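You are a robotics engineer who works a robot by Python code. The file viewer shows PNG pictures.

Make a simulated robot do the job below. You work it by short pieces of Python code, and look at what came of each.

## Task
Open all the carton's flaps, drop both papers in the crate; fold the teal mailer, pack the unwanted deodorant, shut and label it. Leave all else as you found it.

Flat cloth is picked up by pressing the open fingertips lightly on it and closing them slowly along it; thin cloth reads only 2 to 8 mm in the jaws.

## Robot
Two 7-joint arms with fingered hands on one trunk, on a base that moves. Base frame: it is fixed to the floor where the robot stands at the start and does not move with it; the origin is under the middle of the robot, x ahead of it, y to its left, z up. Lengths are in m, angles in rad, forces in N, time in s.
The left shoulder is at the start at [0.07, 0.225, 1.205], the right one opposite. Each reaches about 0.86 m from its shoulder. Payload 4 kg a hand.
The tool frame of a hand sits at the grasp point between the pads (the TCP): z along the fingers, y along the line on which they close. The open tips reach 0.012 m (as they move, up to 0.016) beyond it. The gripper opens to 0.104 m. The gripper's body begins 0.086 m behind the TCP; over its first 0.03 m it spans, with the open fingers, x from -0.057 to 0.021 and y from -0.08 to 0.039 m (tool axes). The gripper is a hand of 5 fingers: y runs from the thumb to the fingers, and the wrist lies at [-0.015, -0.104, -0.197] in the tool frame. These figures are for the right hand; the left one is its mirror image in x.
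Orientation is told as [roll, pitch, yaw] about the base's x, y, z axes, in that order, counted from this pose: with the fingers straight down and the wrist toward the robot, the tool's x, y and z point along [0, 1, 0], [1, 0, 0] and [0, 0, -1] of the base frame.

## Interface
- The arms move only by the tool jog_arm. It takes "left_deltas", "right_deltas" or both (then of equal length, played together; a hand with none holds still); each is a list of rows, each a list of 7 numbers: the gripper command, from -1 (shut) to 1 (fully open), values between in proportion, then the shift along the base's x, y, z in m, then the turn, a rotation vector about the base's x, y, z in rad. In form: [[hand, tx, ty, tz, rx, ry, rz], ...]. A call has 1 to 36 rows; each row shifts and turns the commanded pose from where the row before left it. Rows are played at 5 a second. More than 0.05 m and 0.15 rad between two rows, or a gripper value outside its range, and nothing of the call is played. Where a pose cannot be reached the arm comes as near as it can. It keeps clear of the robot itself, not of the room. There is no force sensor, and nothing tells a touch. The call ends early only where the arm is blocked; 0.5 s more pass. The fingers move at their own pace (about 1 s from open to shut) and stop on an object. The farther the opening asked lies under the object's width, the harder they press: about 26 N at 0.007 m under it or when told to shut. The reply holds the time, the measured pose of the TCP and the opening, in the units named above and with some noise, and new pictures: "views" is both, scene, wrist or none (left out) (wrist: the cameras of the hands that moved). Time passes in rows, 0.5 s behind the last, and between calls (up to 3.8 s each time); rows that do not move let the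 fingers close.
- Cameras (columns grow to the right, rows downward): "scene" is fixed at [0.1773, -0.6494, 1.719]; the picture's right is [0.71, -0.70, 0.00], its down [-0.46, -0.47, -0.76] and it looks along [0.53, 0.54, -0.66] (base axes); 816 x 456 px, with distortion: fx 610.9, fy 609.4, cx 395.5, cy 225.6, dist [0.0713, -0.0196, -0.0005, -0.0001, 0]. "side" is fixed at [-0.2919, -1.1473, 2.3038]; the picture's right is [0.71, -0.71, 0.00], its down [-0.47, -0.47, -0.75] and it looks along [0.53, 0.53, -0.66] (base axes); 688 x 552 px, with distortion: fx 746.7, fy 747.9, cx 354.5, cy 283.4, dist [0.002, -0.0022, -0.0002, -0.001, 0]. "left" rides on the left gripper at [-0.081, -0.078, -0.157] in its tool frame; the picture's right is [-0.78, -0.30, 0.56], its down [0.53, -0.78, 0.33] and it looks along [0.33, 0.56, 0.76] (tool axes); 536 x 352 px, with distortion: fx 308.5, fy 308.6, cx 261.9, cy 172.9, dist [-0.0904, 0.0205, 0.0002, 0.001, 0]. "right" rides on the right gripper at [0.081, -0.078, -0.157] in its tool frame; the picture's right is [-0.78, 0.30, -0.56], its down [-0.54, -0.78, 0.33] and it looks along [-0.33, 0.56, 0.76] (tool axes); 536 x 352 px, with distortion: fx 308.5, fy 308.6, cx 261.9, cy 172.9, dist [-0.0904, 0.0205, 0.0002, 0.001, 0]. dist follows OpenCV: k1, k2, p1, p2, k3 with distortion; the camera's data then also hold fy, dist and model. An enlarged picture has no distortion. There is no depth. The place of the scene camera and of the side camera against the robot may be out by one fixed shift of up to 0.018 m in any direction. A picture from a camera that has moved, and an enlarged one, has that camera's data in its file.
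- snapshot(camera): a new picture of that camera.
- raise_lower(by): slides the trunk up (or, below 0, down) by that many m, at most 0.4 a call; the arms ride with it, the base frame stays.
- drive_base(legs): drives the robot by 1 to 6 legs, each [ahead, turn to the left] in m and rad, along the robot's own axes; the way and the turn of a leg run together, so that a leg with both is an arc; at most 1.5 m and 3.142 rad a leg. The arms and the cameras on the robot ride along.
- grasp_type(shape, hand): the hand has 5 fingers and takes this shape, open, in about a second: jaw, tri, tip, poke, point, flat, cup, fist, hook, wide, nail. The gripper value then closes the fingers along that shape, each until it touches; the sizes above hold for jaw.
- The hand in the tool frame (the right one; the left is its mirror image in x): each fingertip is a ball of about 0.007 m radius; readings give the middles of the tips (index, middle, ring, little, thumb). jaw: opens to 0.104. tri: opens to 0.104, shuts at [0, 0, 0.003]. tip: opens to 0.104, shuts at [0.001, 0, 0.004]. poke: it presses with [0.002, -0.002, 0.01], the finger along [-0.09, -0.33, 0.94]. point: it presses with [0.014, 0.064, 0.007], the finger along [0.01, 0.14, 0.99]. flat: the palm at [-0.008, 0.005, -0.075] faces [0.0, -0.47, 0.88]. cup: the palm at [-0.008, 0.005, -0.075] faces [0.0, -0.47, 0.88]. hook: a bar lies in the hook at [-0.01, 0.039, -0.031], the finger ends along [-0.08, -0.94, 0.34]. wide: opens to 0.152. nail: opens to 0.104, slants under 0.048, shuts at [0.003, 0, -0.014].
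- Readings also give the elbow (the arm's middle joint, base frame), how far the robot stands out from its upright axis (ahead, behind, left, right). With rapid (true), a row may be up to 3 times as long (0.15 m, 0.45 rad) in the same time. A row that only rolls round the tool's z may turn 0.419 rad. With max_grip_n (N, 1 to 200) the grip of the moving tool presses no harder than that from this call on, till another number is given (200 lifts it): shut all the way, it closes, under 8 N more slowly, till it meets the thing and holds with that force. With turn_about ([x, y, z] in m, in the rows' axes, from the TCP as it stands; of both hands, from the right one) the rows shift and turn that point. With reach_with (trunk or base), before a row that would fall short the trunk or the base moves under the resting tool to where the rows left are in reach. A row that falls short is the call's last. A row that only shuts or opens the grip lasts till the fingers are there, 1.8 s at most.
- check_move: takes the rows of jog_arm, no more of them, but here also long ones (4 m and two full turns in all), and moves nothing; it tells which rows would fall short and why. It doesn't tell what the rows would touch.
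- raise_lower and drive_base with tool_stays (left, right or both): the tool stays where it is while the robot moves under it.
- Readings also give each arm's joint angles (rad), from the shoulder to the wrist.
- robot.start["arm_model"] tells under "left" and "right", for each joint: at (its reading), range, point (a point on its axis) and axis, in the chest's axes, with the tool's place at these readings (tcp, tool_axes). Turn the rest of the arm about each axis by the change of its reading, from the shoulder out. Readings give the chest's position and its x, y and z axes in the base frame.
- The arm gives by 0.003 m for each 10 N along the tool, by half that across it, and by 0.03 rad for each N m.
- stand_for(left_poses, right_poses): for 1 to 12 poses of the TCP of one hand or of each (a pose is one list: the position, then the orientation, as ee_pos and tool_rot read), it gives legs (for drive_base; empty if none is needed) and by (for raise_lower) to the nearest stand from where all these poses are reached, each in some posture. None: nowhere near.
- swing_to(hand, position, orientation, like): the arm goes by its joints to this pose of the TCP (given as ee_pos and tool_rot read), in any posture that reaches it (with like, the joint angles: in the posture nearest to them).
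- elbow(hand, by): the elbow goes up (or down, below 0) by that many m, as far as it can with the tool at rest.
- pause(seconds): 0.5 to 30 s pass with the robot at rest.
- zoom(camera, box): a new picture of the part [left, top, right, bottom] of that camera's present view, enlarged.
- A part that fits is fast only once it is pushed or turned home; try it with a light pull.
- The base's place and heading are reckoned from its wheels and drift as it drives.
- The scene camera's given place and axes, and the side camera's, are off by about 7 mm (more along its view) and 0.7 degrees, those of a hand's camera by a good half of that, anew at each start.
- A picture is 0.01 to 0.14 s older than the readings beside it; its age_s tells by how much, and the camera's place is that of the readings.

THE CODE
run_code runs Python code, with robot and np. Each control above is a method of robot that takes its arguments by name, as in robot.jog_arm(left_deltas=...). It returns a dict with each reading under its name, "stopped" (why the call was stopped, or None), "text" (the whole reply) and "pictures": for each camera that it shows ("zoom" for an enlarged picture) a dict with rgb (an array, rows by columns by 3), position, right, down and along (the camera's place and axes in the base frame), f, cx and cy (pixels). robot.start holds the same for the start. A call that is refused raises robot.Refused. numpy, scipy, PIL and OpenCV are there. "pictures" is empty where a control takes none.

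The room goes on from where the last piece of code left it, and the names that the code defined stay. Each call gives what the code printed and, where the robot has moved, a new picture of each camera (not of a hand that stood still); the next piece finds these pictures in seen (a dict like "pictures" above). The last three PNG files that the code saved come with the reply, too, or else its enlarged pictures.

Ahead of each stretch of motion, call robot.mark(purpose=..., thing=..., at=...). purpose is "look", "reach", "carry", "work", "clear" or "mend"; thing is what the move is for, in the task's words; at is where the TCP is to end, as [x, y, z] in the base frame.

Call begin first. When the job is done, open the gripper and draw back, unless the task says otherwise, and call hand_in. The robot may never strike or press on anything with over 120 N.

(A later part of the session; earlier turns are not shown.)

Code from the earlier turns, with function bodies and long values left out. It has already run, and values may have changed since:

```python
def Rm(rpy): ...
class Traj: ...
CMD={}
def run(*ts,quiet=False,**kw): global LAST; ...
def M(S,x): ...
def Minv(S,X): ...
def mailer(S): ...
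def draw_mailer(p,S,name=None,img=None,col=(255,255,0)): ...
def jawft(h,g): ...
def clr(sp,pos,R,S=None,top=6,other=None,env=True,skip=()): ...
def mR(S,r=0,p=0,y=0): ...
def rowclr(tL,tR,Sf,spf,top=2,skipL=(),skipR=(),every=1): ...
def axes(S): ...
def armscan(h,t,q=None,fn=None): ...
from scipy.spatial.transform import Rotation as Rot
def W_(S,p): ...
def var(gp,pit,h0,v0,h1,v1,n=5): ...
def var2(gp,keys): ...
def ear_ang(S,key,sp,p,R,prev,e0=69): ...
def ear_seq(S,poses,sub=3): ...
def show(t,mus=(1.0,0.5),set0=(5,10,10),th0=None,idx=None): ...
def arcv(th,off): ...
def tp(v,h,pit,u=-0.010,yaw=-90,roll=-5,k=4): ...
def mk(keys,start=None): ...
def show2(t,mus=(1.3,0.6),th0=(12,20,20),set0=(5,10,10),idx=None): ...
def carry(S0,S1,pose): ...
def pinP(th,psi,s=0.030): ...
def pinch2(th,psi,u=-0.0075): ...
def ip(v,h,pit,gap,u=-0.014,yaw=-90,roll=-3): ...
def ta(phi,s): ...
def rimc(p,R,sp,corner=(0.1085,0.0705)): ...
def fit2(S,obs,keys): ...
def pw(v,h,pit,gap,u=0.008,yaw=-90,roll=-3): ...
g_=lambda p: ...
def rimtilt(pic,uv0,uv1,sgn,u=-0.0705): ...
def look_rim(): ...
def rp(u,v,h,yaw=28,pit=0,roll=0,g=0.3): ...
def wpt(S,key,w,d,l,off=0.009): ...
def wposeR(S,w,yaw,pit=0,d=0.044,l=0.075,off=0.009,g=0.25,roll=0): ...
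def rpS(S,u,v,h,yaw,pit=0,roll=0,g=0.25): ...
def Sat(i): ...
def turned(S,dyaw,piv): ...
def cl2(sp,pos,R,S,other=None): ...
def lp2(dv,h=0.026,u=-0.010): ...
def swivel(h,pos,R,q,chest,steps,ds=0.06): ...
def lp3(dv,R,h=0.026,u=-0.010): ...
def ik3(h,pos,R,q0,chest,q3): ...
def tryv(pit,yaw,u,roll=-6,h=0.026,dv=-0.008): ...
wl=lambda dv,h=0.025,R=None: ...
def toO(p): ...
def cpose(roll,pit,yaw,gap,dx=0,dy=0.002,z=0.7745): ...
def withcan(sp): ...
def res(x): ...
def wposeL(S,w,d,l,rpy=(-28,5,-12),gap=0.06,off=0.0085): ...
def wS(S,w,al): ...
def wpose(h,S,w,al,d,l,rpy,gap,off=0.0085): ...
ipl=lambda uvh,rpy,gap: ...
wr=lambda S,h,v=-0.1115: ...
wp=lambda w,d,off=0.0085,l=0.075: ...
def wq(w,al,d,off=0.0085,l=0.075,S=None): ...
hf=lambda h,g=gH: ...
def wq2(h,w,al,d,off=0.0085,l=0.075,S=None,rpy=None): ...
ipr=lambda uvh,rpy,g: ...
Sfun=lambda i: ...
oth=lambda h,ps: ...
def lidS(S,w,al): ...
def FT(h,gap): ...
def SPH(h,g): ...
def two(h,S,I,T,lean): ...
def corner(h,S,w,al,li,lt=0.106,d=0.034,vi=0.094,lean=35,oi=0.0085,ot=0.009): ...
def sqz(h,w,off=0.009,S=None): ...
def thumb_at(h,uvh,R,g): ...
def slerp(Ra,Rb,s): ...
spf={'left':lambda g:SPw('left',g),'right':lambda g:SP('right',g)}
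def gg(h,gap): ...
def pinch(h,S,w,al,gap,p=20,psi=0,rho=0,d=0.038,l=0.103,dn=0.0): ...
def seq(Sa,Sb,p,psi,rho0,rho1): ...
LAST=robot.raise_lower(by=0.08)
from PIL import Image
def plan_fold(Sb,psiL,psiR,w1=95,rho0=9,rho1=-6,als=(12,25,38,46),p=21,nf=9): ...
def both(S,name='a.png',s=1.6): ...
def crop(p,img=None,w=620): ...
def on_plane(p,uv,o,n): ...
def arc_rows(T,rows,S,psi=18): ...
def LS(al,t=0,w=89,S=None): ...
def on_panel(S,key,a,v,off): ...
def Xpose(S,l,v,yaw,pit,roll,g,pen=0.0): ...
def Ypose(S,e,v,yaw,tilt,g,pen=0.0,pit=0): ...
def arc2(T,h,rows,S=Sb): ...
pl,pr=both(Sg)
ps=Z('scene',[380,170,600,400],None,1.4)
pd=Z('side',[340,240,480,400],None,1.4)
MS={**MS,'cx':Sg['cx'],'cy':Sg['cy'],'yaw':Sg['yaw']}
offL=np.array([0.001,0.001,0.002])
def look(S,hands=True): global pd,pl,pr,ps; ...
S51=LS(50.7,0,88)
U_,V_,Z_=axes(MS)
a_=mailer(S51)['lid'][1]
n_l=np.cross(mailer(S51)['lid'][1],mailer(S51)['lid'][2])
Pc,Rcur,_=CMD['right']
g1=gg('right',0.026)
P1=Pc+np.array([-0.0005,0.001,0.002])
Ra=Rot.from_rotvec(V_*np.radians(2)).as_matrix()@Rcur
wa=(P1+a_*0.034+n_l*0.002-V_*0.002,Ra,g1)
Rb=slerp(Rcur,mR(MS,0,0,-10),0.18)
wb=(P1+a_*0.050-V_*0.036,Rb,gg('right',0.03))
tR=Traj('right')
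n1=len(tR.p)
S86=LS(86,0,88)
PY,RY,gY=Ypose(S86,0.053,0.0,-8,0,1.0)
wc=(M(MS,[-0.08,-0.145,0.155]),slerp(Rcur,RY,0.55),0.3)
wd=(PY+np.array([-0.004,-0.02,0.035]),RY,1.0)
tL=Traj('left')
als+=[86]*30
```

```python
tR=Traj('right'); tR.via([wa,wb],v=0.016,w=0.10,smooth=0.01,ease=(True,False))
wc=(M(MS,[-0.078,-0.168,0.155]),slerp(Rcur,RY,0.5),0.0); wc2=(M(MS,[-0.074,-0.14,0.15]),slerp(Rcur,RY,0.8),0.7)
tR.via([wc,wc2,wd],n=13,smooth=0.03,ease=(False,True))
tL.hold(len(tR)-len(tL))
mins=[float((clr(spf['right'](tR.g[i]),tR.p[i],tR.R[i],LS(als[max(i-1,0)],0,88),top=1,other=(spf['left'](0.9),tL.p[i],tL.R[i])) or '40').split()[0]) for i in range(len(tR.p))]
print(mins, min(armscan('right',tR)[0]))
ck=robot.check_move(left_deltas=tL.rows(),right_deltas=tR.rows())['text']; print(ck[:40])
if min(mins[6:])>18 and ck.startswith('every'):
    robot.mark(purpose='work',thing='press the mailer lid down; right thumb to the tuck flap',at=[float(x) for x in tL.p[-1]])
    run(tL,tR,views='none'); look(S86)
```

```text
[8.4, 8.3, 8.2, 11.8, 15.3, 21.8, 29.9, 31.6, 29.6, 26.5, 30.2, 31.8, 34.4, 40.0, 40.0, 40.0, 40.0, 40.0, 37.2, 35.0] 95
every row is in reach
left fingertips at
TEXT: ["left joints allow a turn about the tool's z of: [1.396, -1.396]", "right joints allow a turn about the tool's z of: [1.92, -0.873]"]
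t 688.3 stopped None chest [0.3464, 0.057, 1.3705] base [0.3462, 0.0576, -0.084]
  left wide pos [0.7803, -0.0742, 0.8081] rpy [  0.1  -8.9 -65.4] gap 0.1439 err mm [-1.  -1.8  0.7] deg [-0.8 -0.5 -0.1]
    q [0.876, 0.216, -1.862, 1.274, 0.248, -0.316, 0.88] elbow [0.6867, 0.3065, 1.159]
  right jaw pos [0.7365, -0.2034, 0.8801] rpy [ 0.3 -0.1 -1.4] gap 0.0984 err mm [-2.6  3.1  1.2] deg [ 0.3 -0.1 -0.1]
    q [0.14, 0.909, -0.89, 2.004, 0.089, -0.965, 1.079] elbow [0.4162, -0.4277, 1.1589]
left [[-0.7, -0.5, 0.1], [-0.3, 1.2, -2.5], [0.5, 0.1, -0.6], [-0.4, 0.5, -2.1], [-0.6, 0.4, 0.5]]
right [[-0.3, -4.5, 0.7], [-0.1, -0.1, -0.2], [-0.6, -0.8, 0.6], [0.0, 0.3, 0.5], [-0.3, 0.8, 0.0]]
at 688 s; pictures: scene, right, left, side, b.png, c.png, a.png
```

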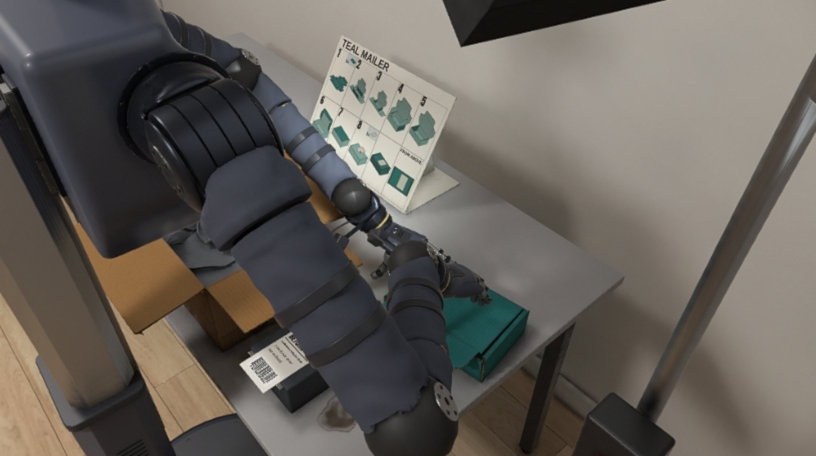

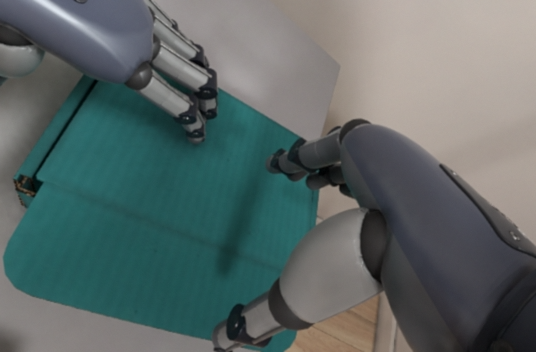

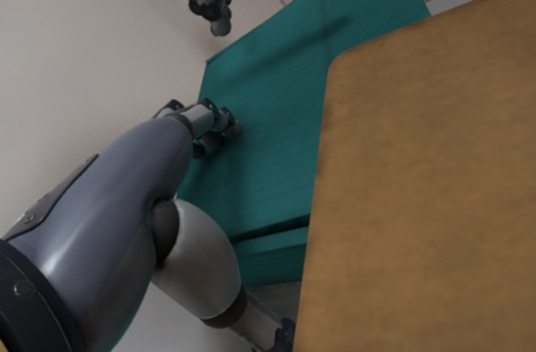

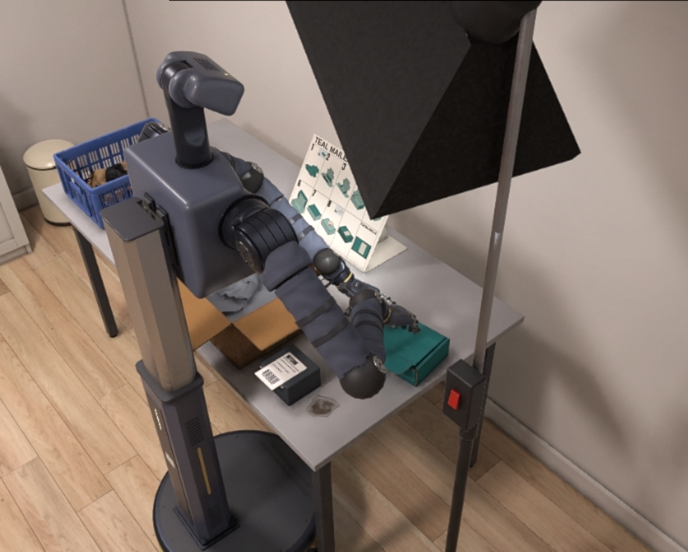

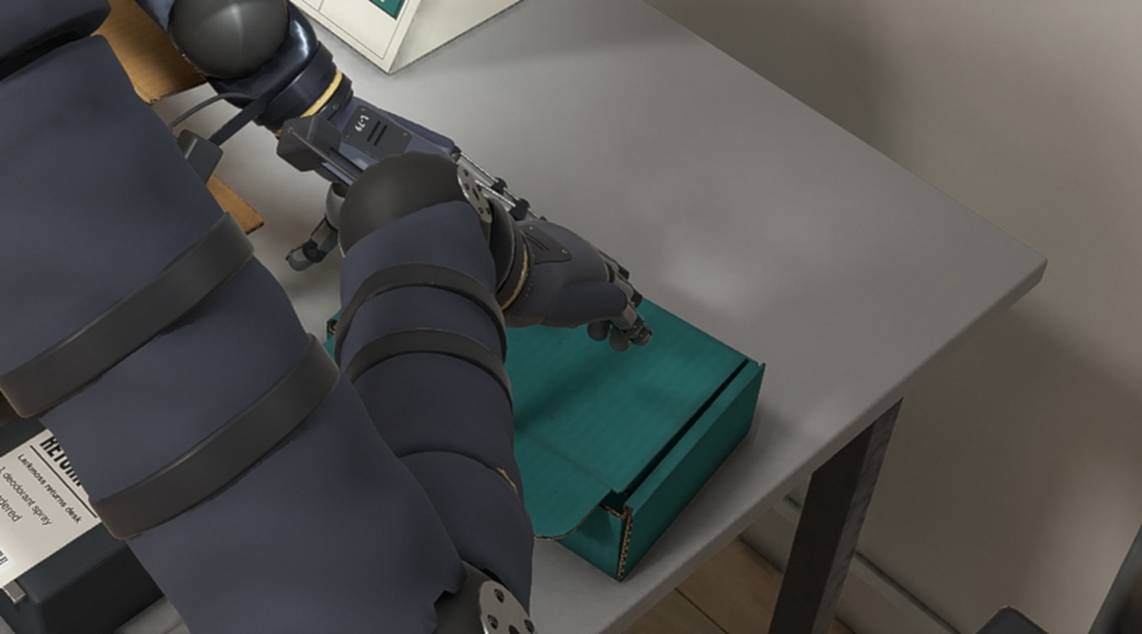

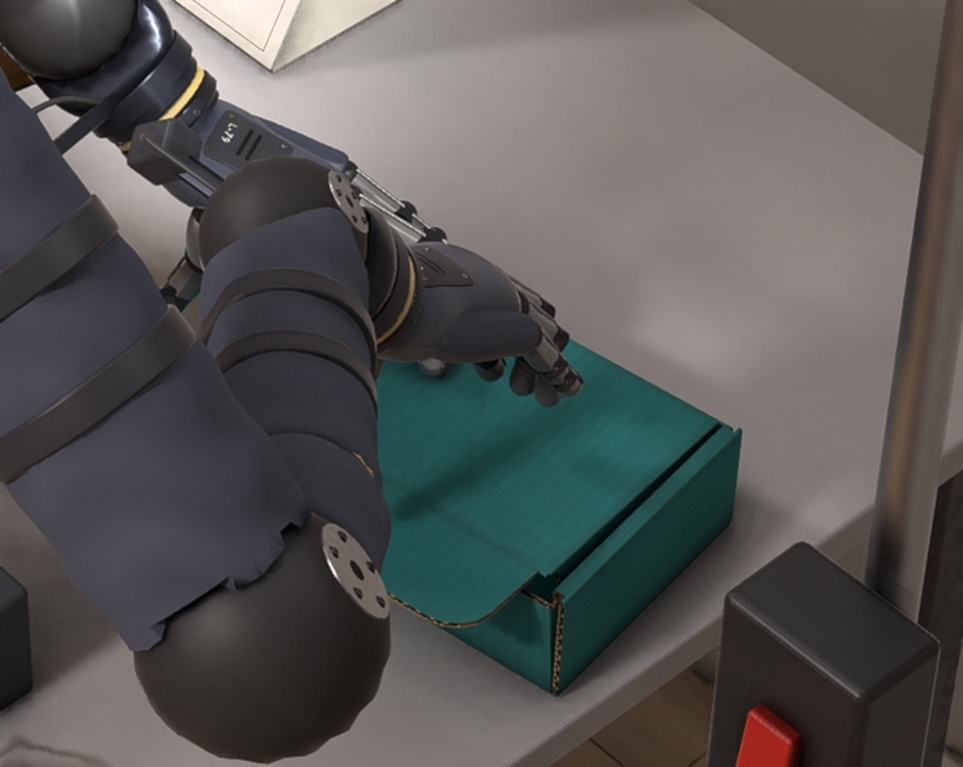

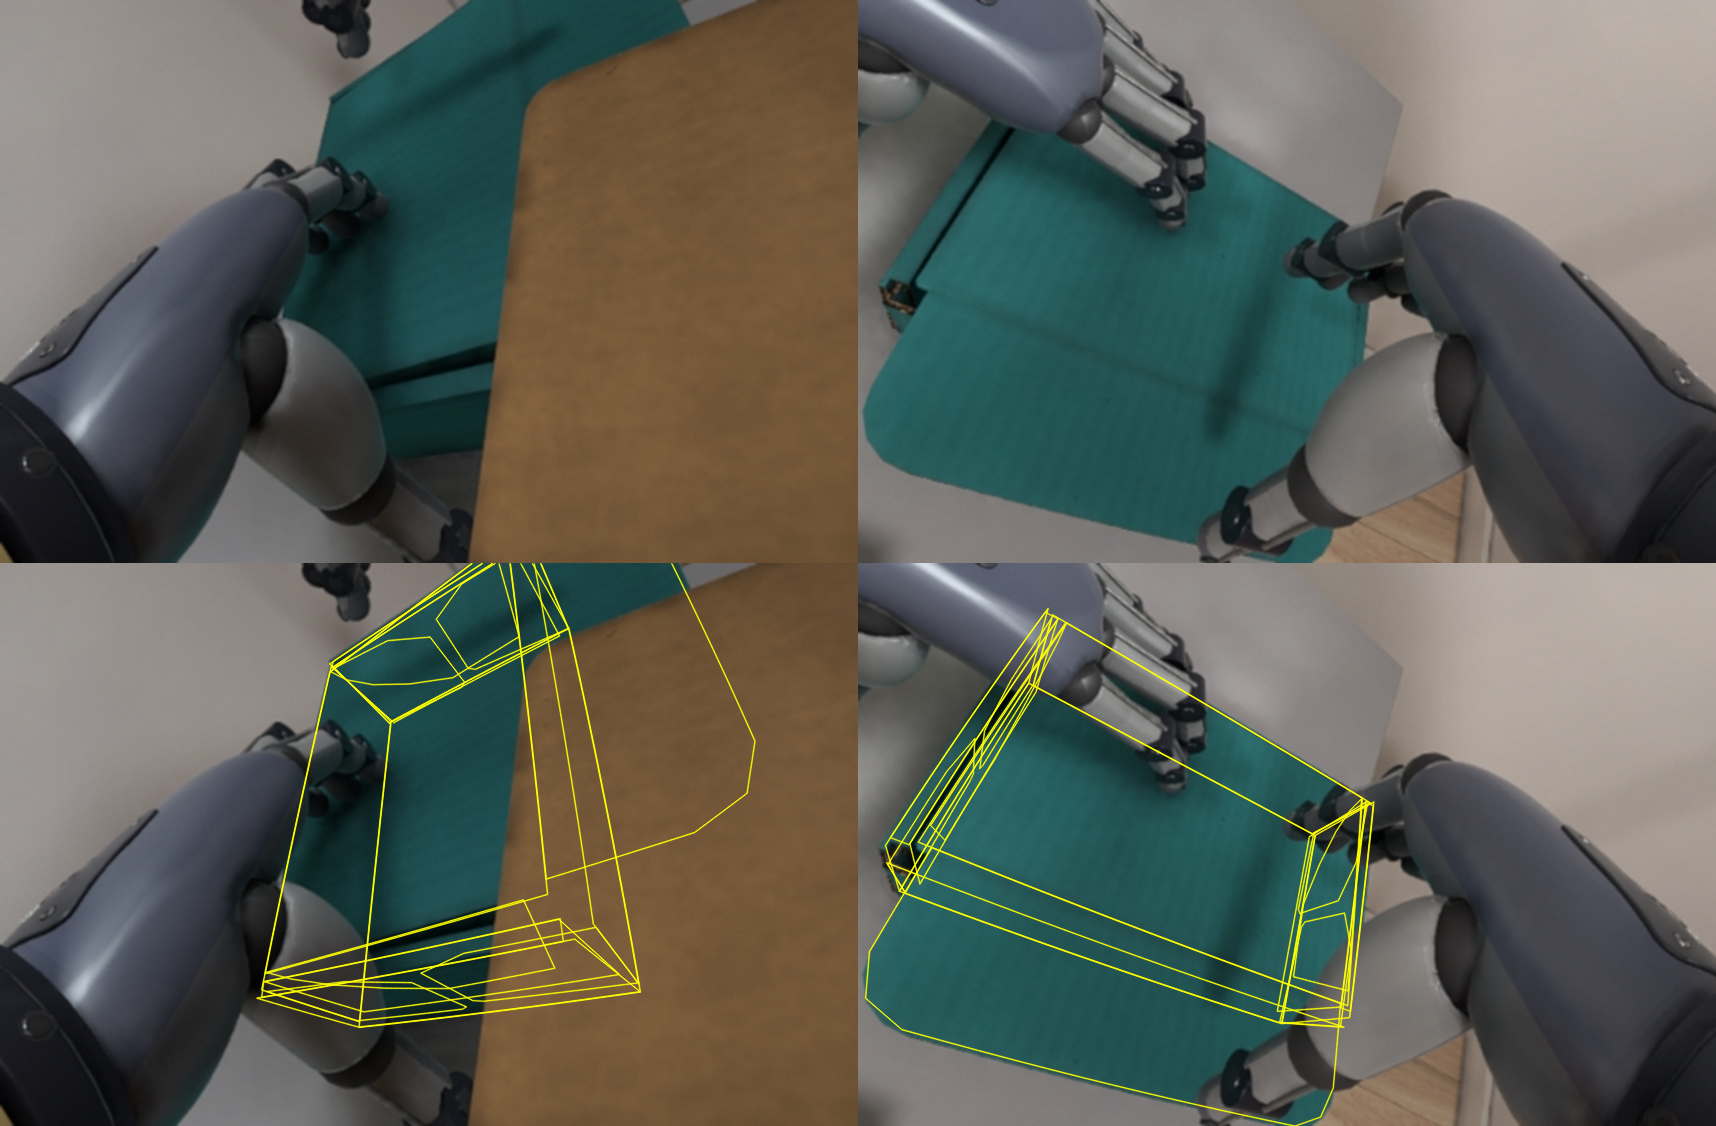

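```python
offR=np.array([0.0024,-0.0025,-0.0012])
def tuck_wp(al,t,pen,lift=0.0,xpre=0.006,e0=0.054,vy=0.002,S0=None):
    S=LS(al,t,88,S0); th=al+t; tilt=-np.interp(th,[87,110,130,150,166],[0,4,13,25,33])
    e=e0-0.0075*np.radians((th-87)+tilt)
    P,R,g=Ypose(S,e,vy,-8,tilt,1.0,pen=pen); P=P+offR+np.array([0,0,lift])
    s=(al-51)/35; PXx,RXx,gx=Xpose(S,0.072-0.004*s,0.025,-72,-8,0,0.9)
    return (PXx+offL+np.array([0,0,-xpre]),RXx,gx),(P,R,g),S
stage1=[(86.5,4,0.0005),(86.5,12,0.001),(86.5,22,0.0015),(86,33,0.002),(85.5,44,0.0025),(84.5,54,0.003),(83,62,0.0035)]
stage2=[(81,69,0.0035),(78,76,0.004),(74.5,83,0.004),(70.5,89,0.0045),(66.5,94,0.005),(63,98,0.005),(60.5,102,0.005),(60,105,0.005)]
tL=Traj('left'); tR=Traj('right'); Sl=[S86]
_,(P,R,g),S=tuck_wp(86.5,0,-0.004)
tR.via([(P+np.array([0,-0.002,0.008]),R,g),(P,R,g)],n=4,smooth=0.01,ease=(True,False)); tL.hold(len(tR)); Sl+=[S]*len(tR)
for a in stage1+stage2:
    x,y,S=tuck_wp(*a); tL.add(*x); tR.add(*y); Sl.append(S)
rowclr(tL,tR,lambda i:Sl[i],spf,top=4,skipL=('lid',)); print(armscan('right',tR)[0])
print(robot.check_move(left_deltas=tL.rows(),right_deltas=tR.rows())['text'][:200])
```

```text
0  L 28.3 B ringN+ | 28.6 B ring3+ | 28.7 flapFar collar- | 29.3 B lit3+ || R 35.0 tuck th3- | 38.9 tuck thN-
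1  L 28.3 B ringN+ | 28.6 B ring3+ | 28.7 flapFar collar- | 29.3 B lit3+ || R 31.8 tuck th3- | 35.5 tuck thN- | 37.4 lid mid3- | 38.0 lid midN-
2  L 28.3 B ringN+ | 28.6 B ring3+ | 28.7 flapFar collar- | 29.3 B lit3+ || R 22.8 tuck th3- | 26.2 tuck thN- | 28.4 lid mid3- | 29.0 lid midN-
3  L 28.3 B ringN+ | 28.6 B ring3+ | 28.7 flapFar collar- | 29.3 B lit3+ || R 13.5 tuck th3- | 16.7 tuck thN- | 19.1 lid mid3- | 19.8 lid midN-
4  L 25.2 other idxN+ | 26.7 other idx3+ | 27.1 other idx2+ | 28.3 B ringN+ || R 3.4 tuck th3- | 6.6 tuck thN- | 9.0 lid mid3- | 9.7 lid midN-
5  L 22.8 other idxN+ | 25.1 other idx3+ | 25.7 other idx2+ | 28.2 B ringN+ || R -1.2 tuck th3- | 2.0 lid mid3- | 2.5 tuck thN- | 2.7 lid midN-
6  L 21.6 other idxN+ | 24.4 other idx3+ | 25.2 other idx2+ | 28.2 B ringN+ || R -3.1 lid mid3- | -2.1 lid midN- | -2.0 tuck th3- | -1.8 lid idx3-
7  L 20.8 other idxN+ | 23.7 other idx3+ | 24.7 other idx2+ | 28.2 B ringN+ || R -7.5 lid idx3- | -7.2 lid mid3+ | -5.0 lid ring3- | -2.8 tuck th3-
8  L 20.2 other idxN+ | 23.1 other idx3+ | 24.4 other idx2+ | 28.3 B ringN+ || R -7.4 lid mid3+ | -7.1 lid idx3- | -4.9 lid ring3- | -3.6 tuck th3-
9  L 19.8 other idxN+ | 22.8 other idx3+ | 23.9 other idx2+ | 28.4 B ringN+ || R -6.5 lid mid3- | -4.9 lid idx3- | -4.3 tuck th3- | -3.1 lid ring3-
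10  L 20.5 other idxN+ | 23.5 other idx3+ | 23.8 other idx2+ | 28.7 B ringN+ || R -4.9 tuck th3- | -0.9 lid mid3- | 1.0 lid idx3- | 2.2 lid ring3-
11  L 22.3 other idxN+ | 24.2 other idx2+ | 24.7 other idx3+ | 29.2 B ringN+ || R -5.4 tuck th3- | 3.4 tuck thN- | 4.8 lid mid3- | 5.0 tuck th2-
12  L 25.2 other idxN+ | 25.3 other idx2+ | 26.7 other idx3+ | 29.8 B ringN+ || R -5.4 tuck th3- | 3.7 tuck thN- | 4.4 tuck th2- | 8.0 F th2-
13  L 27.0 other idx2+ | 28.8 other idx3+ | 28.9 other idxN+ | 30.9 other mid2+ || R -5.9 tuck th3- | 3.3 tuck th2- | 3.5 tuck thN- | 4.7 F th3-
14  L 29.7 other idx2+ | 31.5 other idx3+ | 32.0 other mid2+ | 32.6 B ringN+ || R -5.9 tuck th3- | -0.7 F th3- | 2.7 tuck th2- | 3.7 tuck thN-
15  L 32.8 other idx2+ | 33.8 other mid2+ | 34.5 B ring3+ | 34.6 B ringN+ || R -6.4 tuck th3- | -4.7 F th3- | 1.9 tuck th2- | 3.4 tuck thN-
16  L 32.9 wL th1- | 36.0 other idx2+ | 36.0 other mid2+ | 36.6 B ring3+ || R -6.9 tuck th3- | 1.3 tuck th2- | 3.0 tuck thN- | 3.6 F th3+
17  L 31.1 wL th1- | 37.9 wL palm+ | 38.0 tuck th1+ | 38.3 other mid2+ || R -6.9 tuck th3- | 1.2 tuck th2- | 3.0 tuck thN- | 10.5 F thN+
18  L 30.0 wL th1- | 35.8 wL palm+ | 36.3 tuck th1+ | 37.6 tuck palm+ || R -6.9 tuck th3- | 1.0 tuck th2- | 3.1 tuck thN- | 14.0 lid th2+
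19  L 29.7 wL th1- | 35.3 wL palm+ | 35.9 tuck th1+ | 37.0 tuck palm+ || R -6.8 tuck th3- | 0.6 tuck th2- | 3.3 tuck thN- | 13.1 lid th2+
[119, 121, 125, 129, 134, 137, 142, 148, 160, 175, 194, 208, 218, 223, 225, 224, 220, 216, 215, 220]
every row is in reach
left fingertips at the last pose, as now bent (base frame): [[0.816, -0.143, 0.857], [0.833, -0.138, 0.858], [0.848, -0.131, 0.862], [0.86, -0.116, 0.882], [0.756, 0.001, 0.836]]
at 688 s; pictures: scene, side
```

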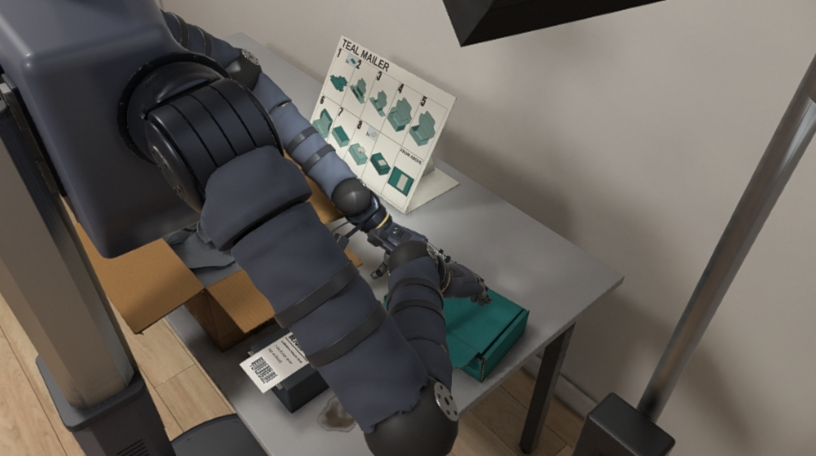

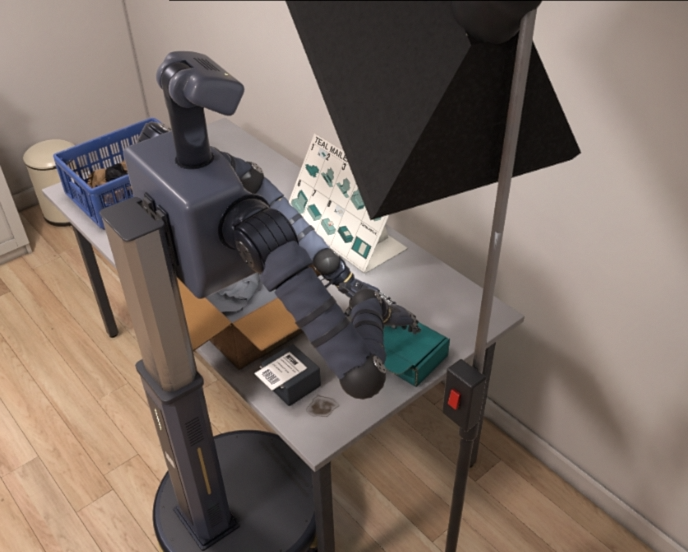

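```python
def tuck_wp(al,t,pen,lift=0.0,xpre=0.006,e0=0.0545,vy=0.002,S0=None):
    S=LS(al,t,88,S0); th=al+t; tilt=-np.interp(th,[87,98,110,120,130,150,166],[2,6,12,16,20,28,35])
    e=e0-0.0075*np.radians((th-87)+tilt)
    P,R,g=Ypose(S,e,vy,-8,tilt,1.0,pen=pen); P=P+offR+np.array([0,0,lift])
    s=(al-51)/35; PXx,RXx,gx=Xpose(S,0.072-0.004*s,0.025,-72,-8,0,0.9)
    return (PXx+offL+np.array([0,0,-xpre]),RXx,gx),(P,R,g),S
stage1=[(86.5,4,0.0),(86.5,12,0.0005),(86.5,22,0.001),(86,33,0.0015),(85.5,44,0.002),(84.5,54,0.002),(83,62,0.0025)]
tL=Traj('left'); tR=Traj('right'); Sl=[S86]
_,(P,R,g),S=tuck_wp(86.5,0,-0.004)
tR.via([(P+np.array([0,-0.002,0.008]),R,g),(P,R,g)],n=4,smooth=0.01,ease=(True,False)); tL.hold(len(tR)); Sl+=[S]*len(tR)
for a in stage1:
    x,y,S=tuck_wp(*a); tL.add(*x); tR.add(*y); Sl.append(S)
mins=[clr(spf['right'](tR.g[i]),tR.p[i],tR.R[i],Sl[i],top=1,other=(spf['left'](0.9),tL.p[i],tL.R[i]),skip=('tuck',)) for i in range(len(tR.p))]
print(mins)
if min(float(m.split()[0]) for m in mins if m)>1.5:
    robot.mark(purpose='work',thing='fold the tuck flap of the mailer',at=[float(x) for x in tR.p[-1]])
    run(tL,tR,views='none'); look(Sl[-1])
```

```text
['', '38.1 lid mid3-', '30.5 lid mid3-', '22.5 lid mid3-', '13.1 lid mid3-', '7.8 lid mid3-', '5.8 lid mid3-', '6.1 lid mid3-', '5.9 lid mid3-', '6.2 lid mid3-', '8.5 lid mid3-', '11.4 lid mid3-']
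TEXT: ["left joints allow a turn about the tool's z of: [1.396, -1.396]", "right joints allow a turn about the tool's z of: [1.745, -5.236]"]
t 691.0 stopped None chest [0.3461, 0.058, 1.372] base [0.3462, 0.0576, -0.084]
  left wide pos [0.7812, -0.0744, 0.8094] rpy [  0.1  -8.5 -65.4] gap 0.1436 err mm [-0.5 -2.1 -1.5] deg [-0.4 -0.3 -0. ]
    q [0.89, 0.216, -1.874, 1.283, 0.265, -0.325, 0.88] elbow [0.6881, 0.3083, 1.1598]
  right jaw pos [0.7539, -0.1856, 0.829] rpy [  3.9 -25.   -2.4] gap 0.0983 err mm [-3.1  0.   3.2] deg [ 0.   0.7 -0.2]
    q [-0.211, 0.632, -0.648, 1.719, -0.923, -0.51, 1.611] elbow [0.3388, -0.3551, 1.0999]
left [[-0.6, 0.0, 0.3], [-0.0, -0.5, -1.3], [0.5, 0.1, -0.6], [-0.4, 0.5, -2.1], [-0.6, 0.4, 0.5]]
right [[-0.3, -4.5, 0.7], [-0.1, -0.1, -0.2], [-0.6, -0.8, 0.6], [0.0, 0.3, 0.5], [0.1, 2.1, -0.4]]
at 691 s; pictures: scene, right, side, b.png, c.png, a.png
```

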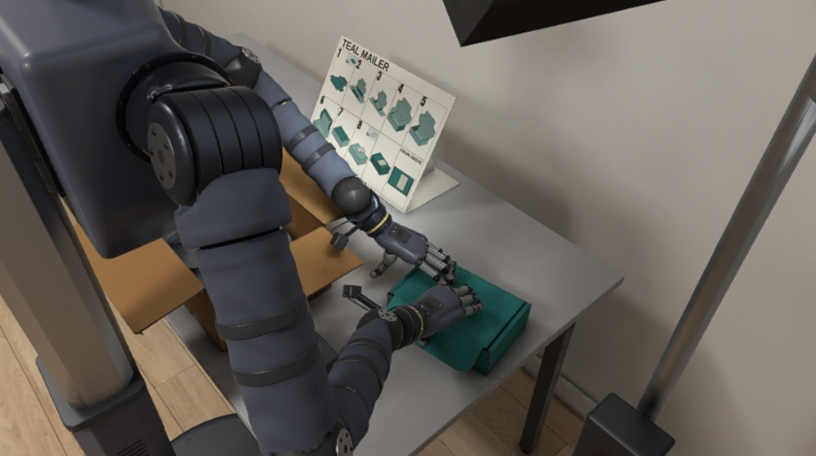

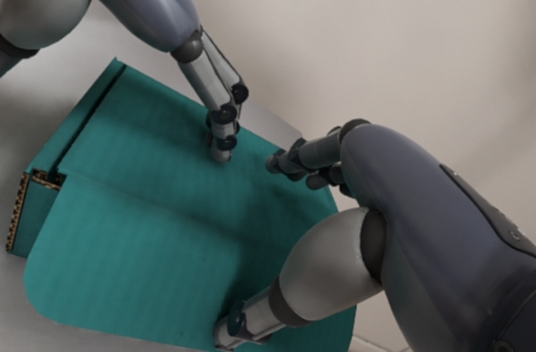

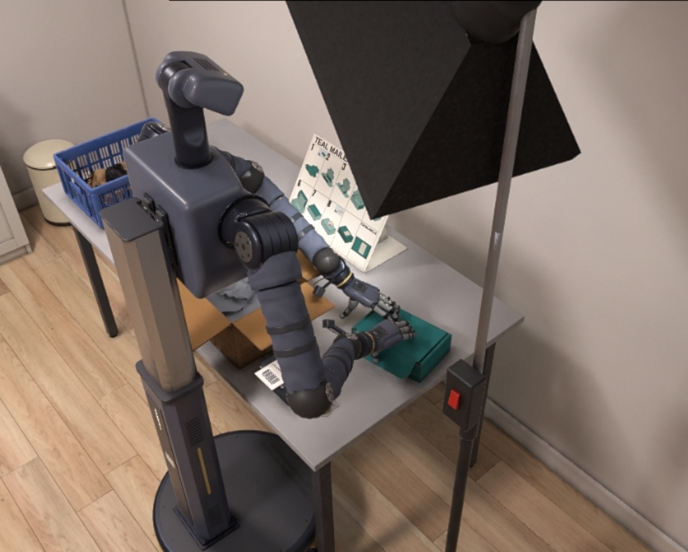

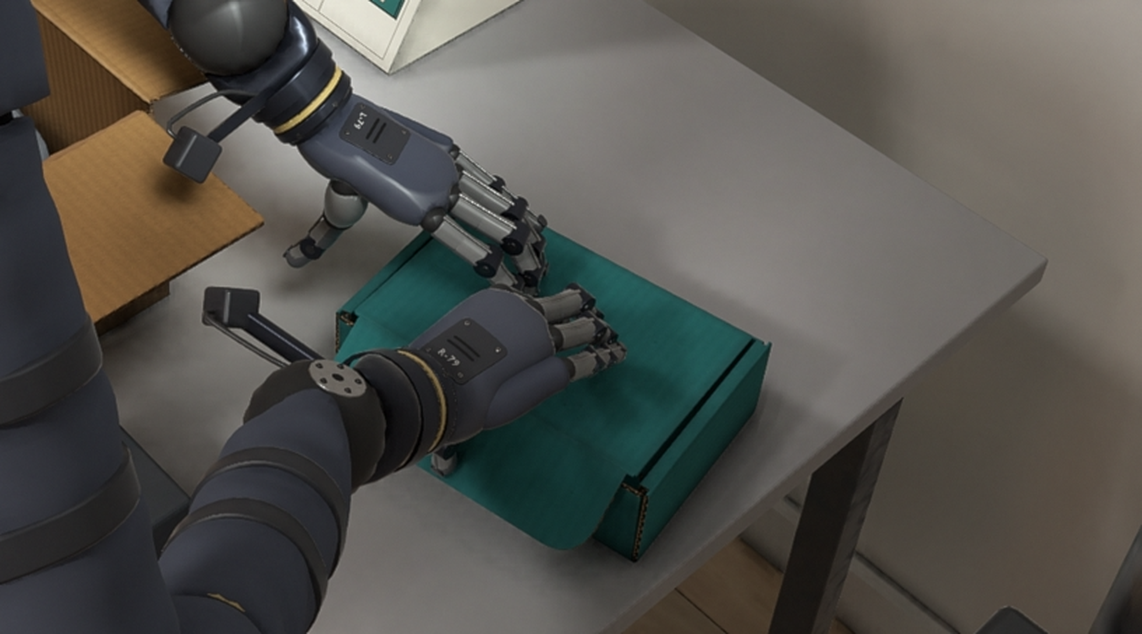

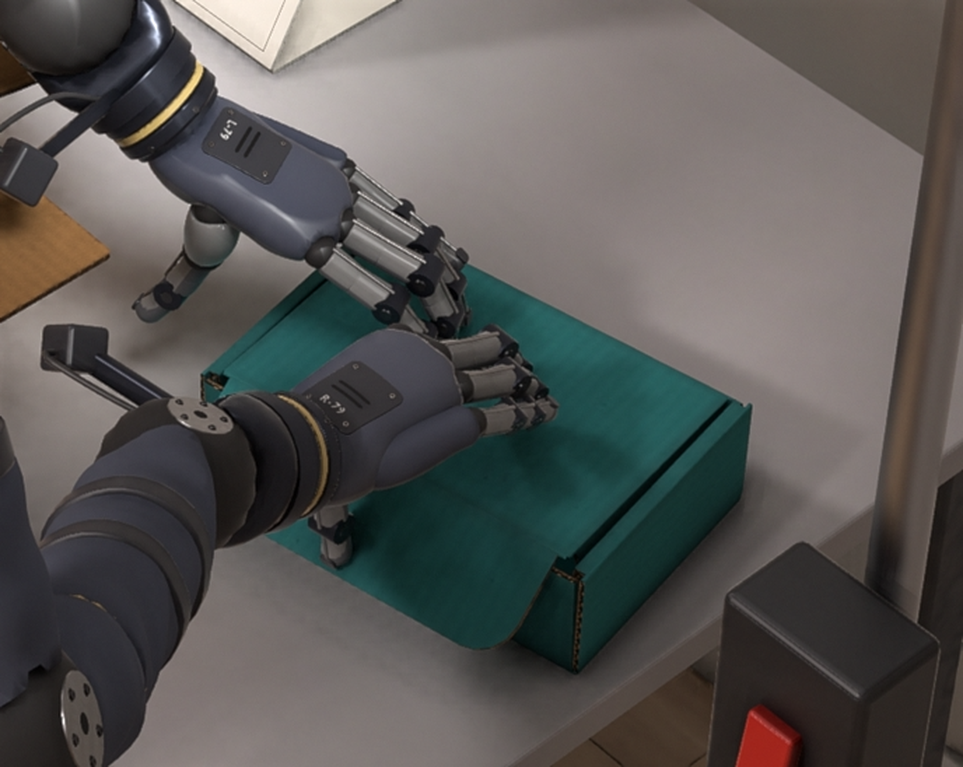

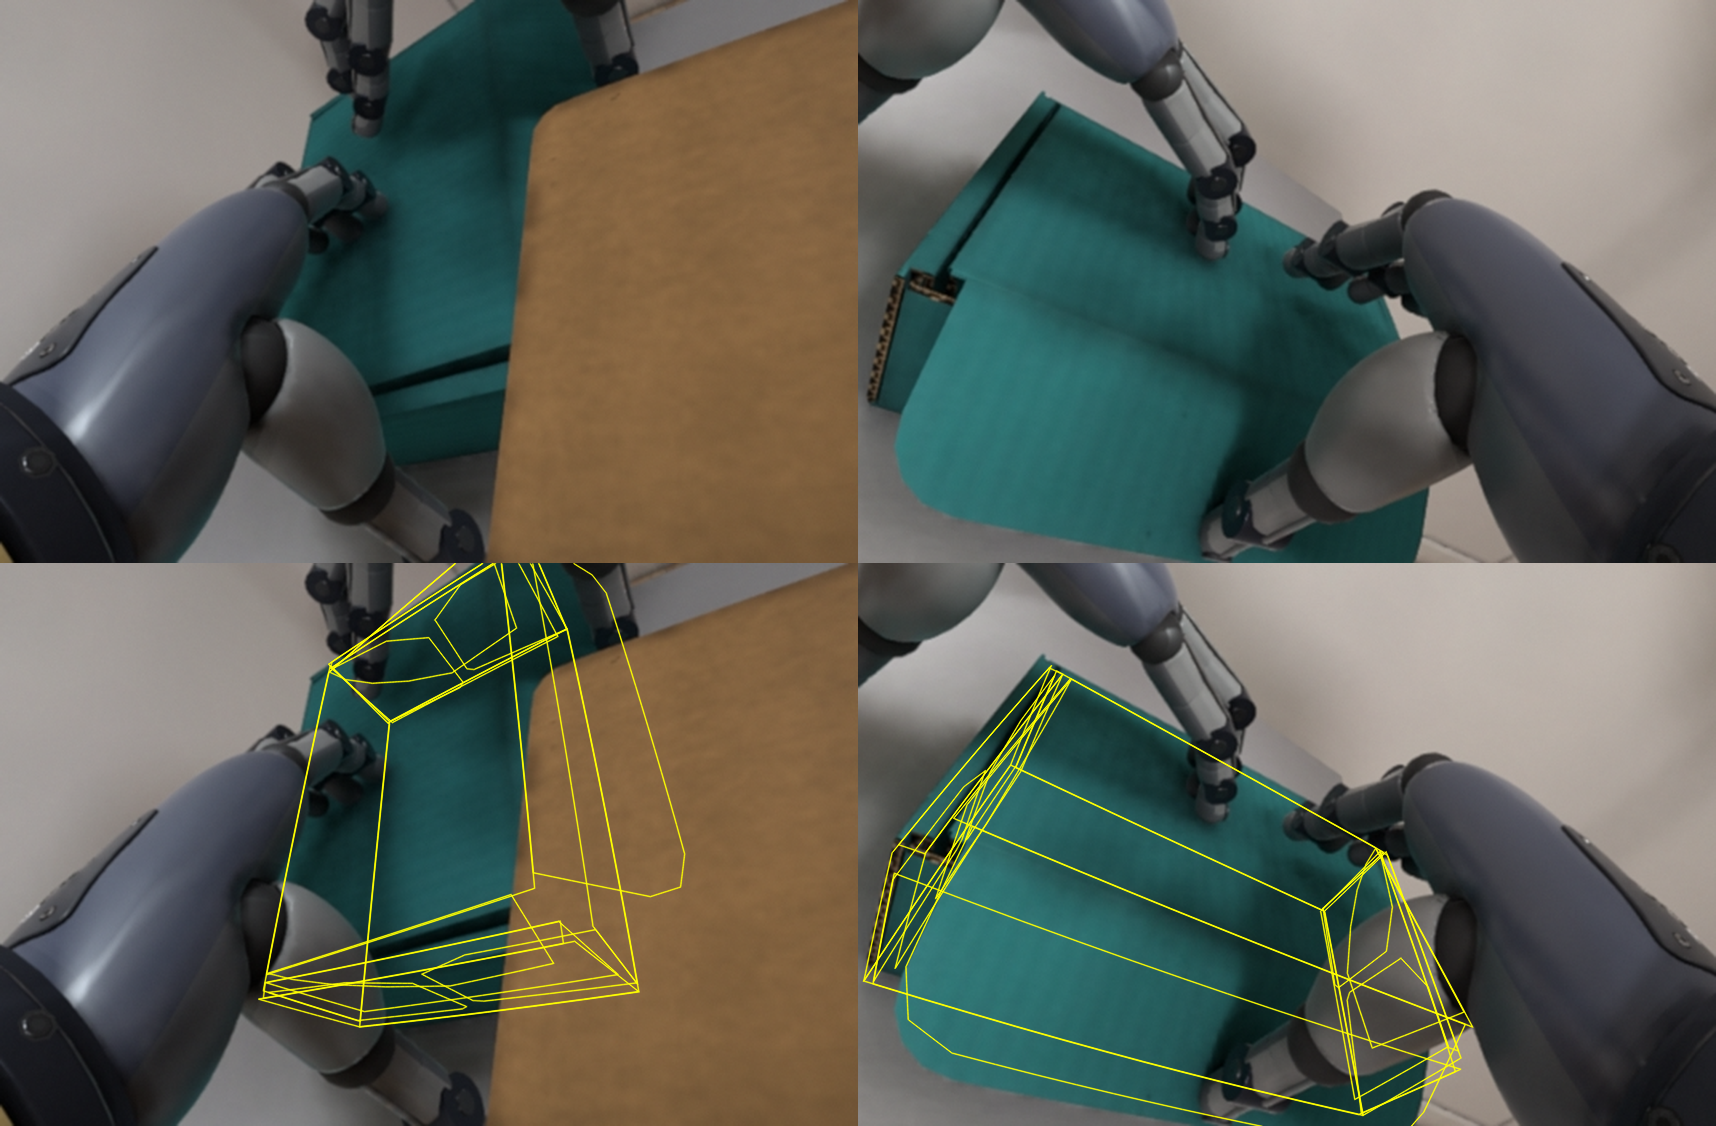

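```python
obs=[(ps,(340,315),'F',0.068,-0.1125),(ps,(641,490),'F',0.068,0.1125),(ps,(635,559),'R',0,-0.074),(ps,(770,343),'R',0.068,0.074),(ps,(757,411),'R',0,0.074),
     (pd,(204,375),'F',0.068,-0.1125),(pd,(579,575),'F',0.068,0.1125),(pd,(576,671),'R',0,-0.074),(pd,(751,405),'R',0.068,0.074),(pd,(741,499),'R',0,0.074),
     (ps,(631,479),'lid',0.143,-0.105),(pd,(564,562),'lid',0.143,-0.105),(pr,(953-858,272),'lid',0.143,0.105),(pr,(1043-858,93),'L',0.068,-0.074),(pr,(871-858,402),'L',0,0.074),(pr,(900-858,277),'F',0.068,-0.1125),(pl,(312,117),'R',0.068,0.074),
     (ps,(558,549),'tuck',0.062,-0.08),(pd,(473,648),'tuck',0.062,-0.08),(pr,(950-858,518),'tuck',0.062,0.08),(pr,(897-858,450),'tuck',0.042,0.1)]
Sg=fit2({**LS(86,50,88)},obs,['cx','cy','yaw','lid','F','tuck'])
Sg2=fit2(Sg,obs,['cx','cy','yaw','lid','F','tuck','z','pitch','roll'])
def tipsS(S):
    out={}
    for h in('left','right'):
        P=np.array(LAST[h+'_ee_pos']); R=Rm(LAST[h+'_tool_rot']); ft=np.array(LAST[h+'_fingertips'])
        for k in((0,1) if h=='left' else (4,)):
            key='lid' if h=='left' else 'tuck'; o,A,B,poly=mailer(S)[key]; x=P+R@ft[k]; print(h,k,'uvh',np.round(Minv(S,x),4),key,'a %.4f off %.4f'%((x-o)@A,-(x-o)@np.cross(A,B)))
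tipsS(Sg)
Image.fromarray(draw_mailer(ps,Sg)).save('b.png'); Image.fromarray(draw_mailer(pr,Sg)).save('c.png')
```

```text
{'cx': 0.816, 'cy': -0.1656, 'yaw': 9.5053, 'lid': 87.1197, 'F': 89.6469, 'tuck': 38.8449} [  0.   2.   2.   1.   0.   1.  -4.  -1.  -7.  -2.   2.   5.  -1.   2.   0.   1.  -7.  -2.  -7.  -3.   4.   1.   4.   1.  -5.   9.  -3.  -2.   1.   3.  14.   6.  -2.   2.  -8.   2.  -7.   6.  -3.
   1.   3. -21.]
{'cx': 0.8136, 'cy': -0.1675, 'yaw': 9.2396, 'lid': 88.6098, 'F': 87.4075, 'tuck': 39.8123, 'z': 0.7543, 'pitch': 1.6015, 'roll': -0.6758} [ -2.   1.   0.  -1.   0.  -0.  -3.  -2.  -7.   0.  -1.   4.  -5.  -2.  -1.  -3.  -6.  -3.  -7.  -1.   4.  -0.   3.  -0.  -5.  10.  -2.   0.   2.   3.  13.   4.  -3.  -2.  -8.   2.  -7.   5.  -1.
   2.   5. -19.]
left 0 uvh [-0.0055  0.0202  0.0795] lid a 0.0773 off 0.0104
left 1 uvh [0.0111 0.0249 0.0794] lid a 0.0607 off 0.0105
right 4 uvh [-0.1152  0.0015  0.0518] tuck a 0.0459 off 0.0125
at 691 s; pictures: b.png, c.png
```

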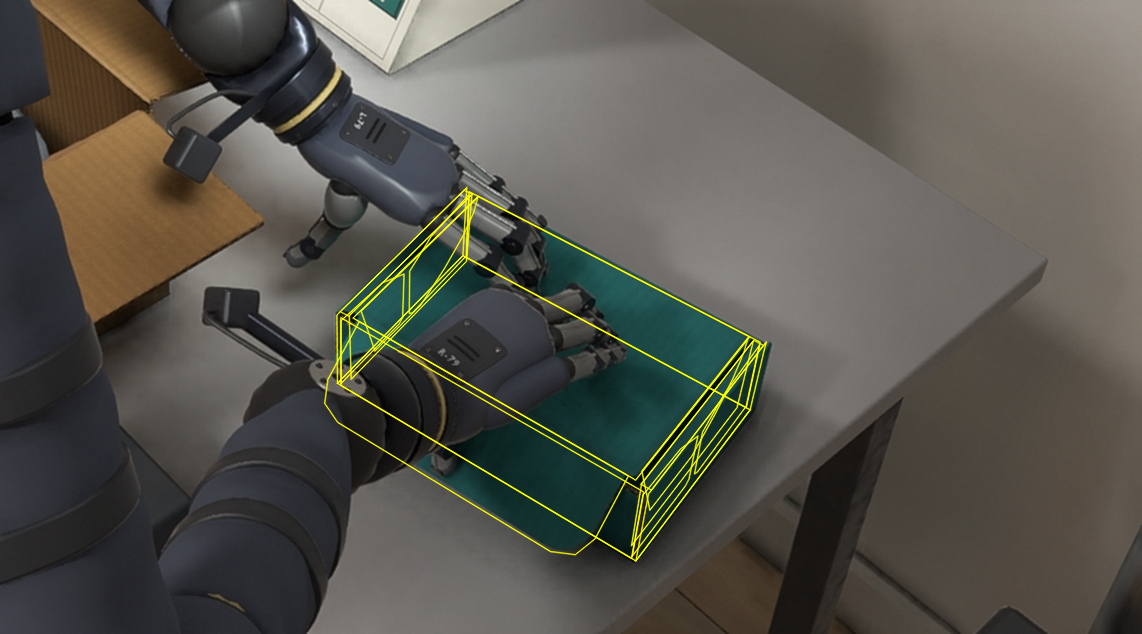

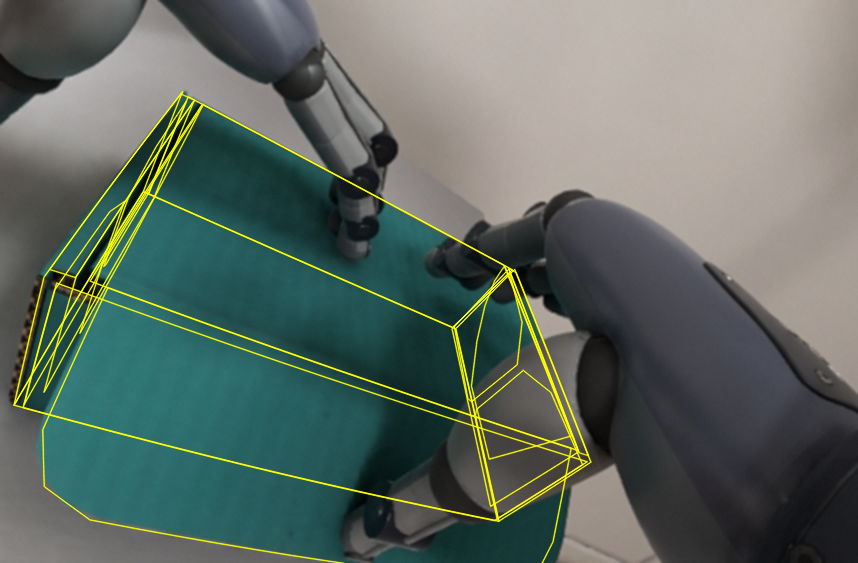

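```python
MS={**MS,'cx':Sg['cx'],'cy':Sg['cy'],'yaw':Sg['yaw'],'F':89.5}; U_,V_,Z_=axes(MS)
RXc=CMD['left'][1].copy(); PXc=CMD['left'][0].copy(); PYc=CMD['right'][0].copy(); RYc=CMD['right'][1].copy()
ftT=np.array(jawft('right',1.0))[4]
al0,t0=88.5,40
def tuck2(al,t,pen,lift,xpre,dtilt):
    S=LS(al,t,88); S0=LS(al0,t0,88)
    dX=on_panel(S,'lid',0.077+0.007*np.radians(al0-al),0,0.008)-on_panel(S0,'lid',0.077,0,0.008)
    R=Rot.from_rotvec(V_*np.radians(-dtilt)).as_matrix()@RYc
    e=0.048-0.0075*np.radians((al+t-al0-t0)-dtilt)
    tip=PYc+RYc@ftT+on_panel(S,'tuck',e,0,0.009-pen)-on_panel(S0,'tuck',0.048,0,0.009)+np.array([0,0,lift])
    return (PXc+dX+np.array([0,0,-0.003-xpre]),RXc,0.9),(tip-R@ftT,R,1.0),S
stA=[(88.5,40,0,0,0.0045,0),(88,46,0.0005,0,0.005,0),(87,54,0.001,0,0.005,1),(85.5,62,0.0015,0.0005,0.005,2),(83.5,69,0.002,0.001,0.005,3.5),(81,76,0.0025,0.0015,0.005,5),(78,82,0.003,0.002,0.005,6)]
stB=[(75,86,0.003,0.002,0.005,7),(71.5,90,0.003,0.002,0.0045,8),(67.5,94,0.0035,0.002,0.0045,9),(64,97,0.0035,0.002,0.004,10),(61.5,100,0.004,0.002,0.004,10),(60.5,104,0.004,0.002,0.004,10)]
tL=Traj('left'); tR=Traj('right'); Sl=[LS(al0,t0,88)]
for a in stA:
    x,y,S=tuck2(*a); tL.add(*x); tR.add(*y); Sl.append(S)
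rowclr(None,tR,lambda i:Sl[i],spf,top=4,every=2)
run(tL,tR,views='none'); look(Sl[-1])
```

```text
0  || R -1.8 tuck th3- | 3.7 tuck thN- | 13.8 tuck th2- | 17.8 lid mid3-
2  || R -2.2 tuck th3- | 4.1 tuck thN- | 12.2 tuck th2- | 14.6 lid mid3-
4  || R -2.7 tuck th3- | 5.4 tuck thN- | 8.7 tuck th2- | 14.2 lid mid3-
6  || R -3.1 tuck th3- | 5.9 tuck thN- | 6.4 tuck th2- | 9.3 F th3-
TEXT: ["left joints allow a turn about the tool's z of: [1.571, -1.396]", "right joints allow a turn about the tool's z of: [1.745, -2.094]"]
t 693.0 stopped None chest [0.346, 0.0564, 1.3708] base [0.3462, 0.0576, -0.084]
  left wide pos [0.783, -0.0721, 0.8169] rpy [  0.2  -8.3 -65.5] gap 0.1438 err mm [-0.5 -0.1 -0.1] deg [-0.2 -0.3 -0.2]
    q [0.909, 0.222, -1.883, 1.302, 0.288, -0.335, 0.873] elbow [0.6925, 0.3075, 1.1646]
  right jaw pos [0.7782, -0.1811, 0.8434] rpy [  5.3 -31.6  -3. ] gap 0.0982 err mm [-0.7  0.8  1.4] deg [-0.   0.  -0.2]
    q [-0.22, 0.564, -0.581, 1.677, -1.171, -0.449, 1.787] elbow [0.3353, -0.3381, 1.0915]
left [[-0.6, 0.0, 0.3], [0.1, 0.7, -2.1], [0.5, 0.1, -0.6], [-0.4, 0.5, -2.1], [-0.6, 0.4, 0.5]]
right [[-0.3, -4.5, 0.7], [-0.1, -0.1, -0.2], [-0.6, -0.8, 0.6], [0.0, 0.3, 0.5], [2.3, 2.7, -0.3]]
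at 693 s; pictures: scene, right, left, side, b.png, c.png, a.png
```

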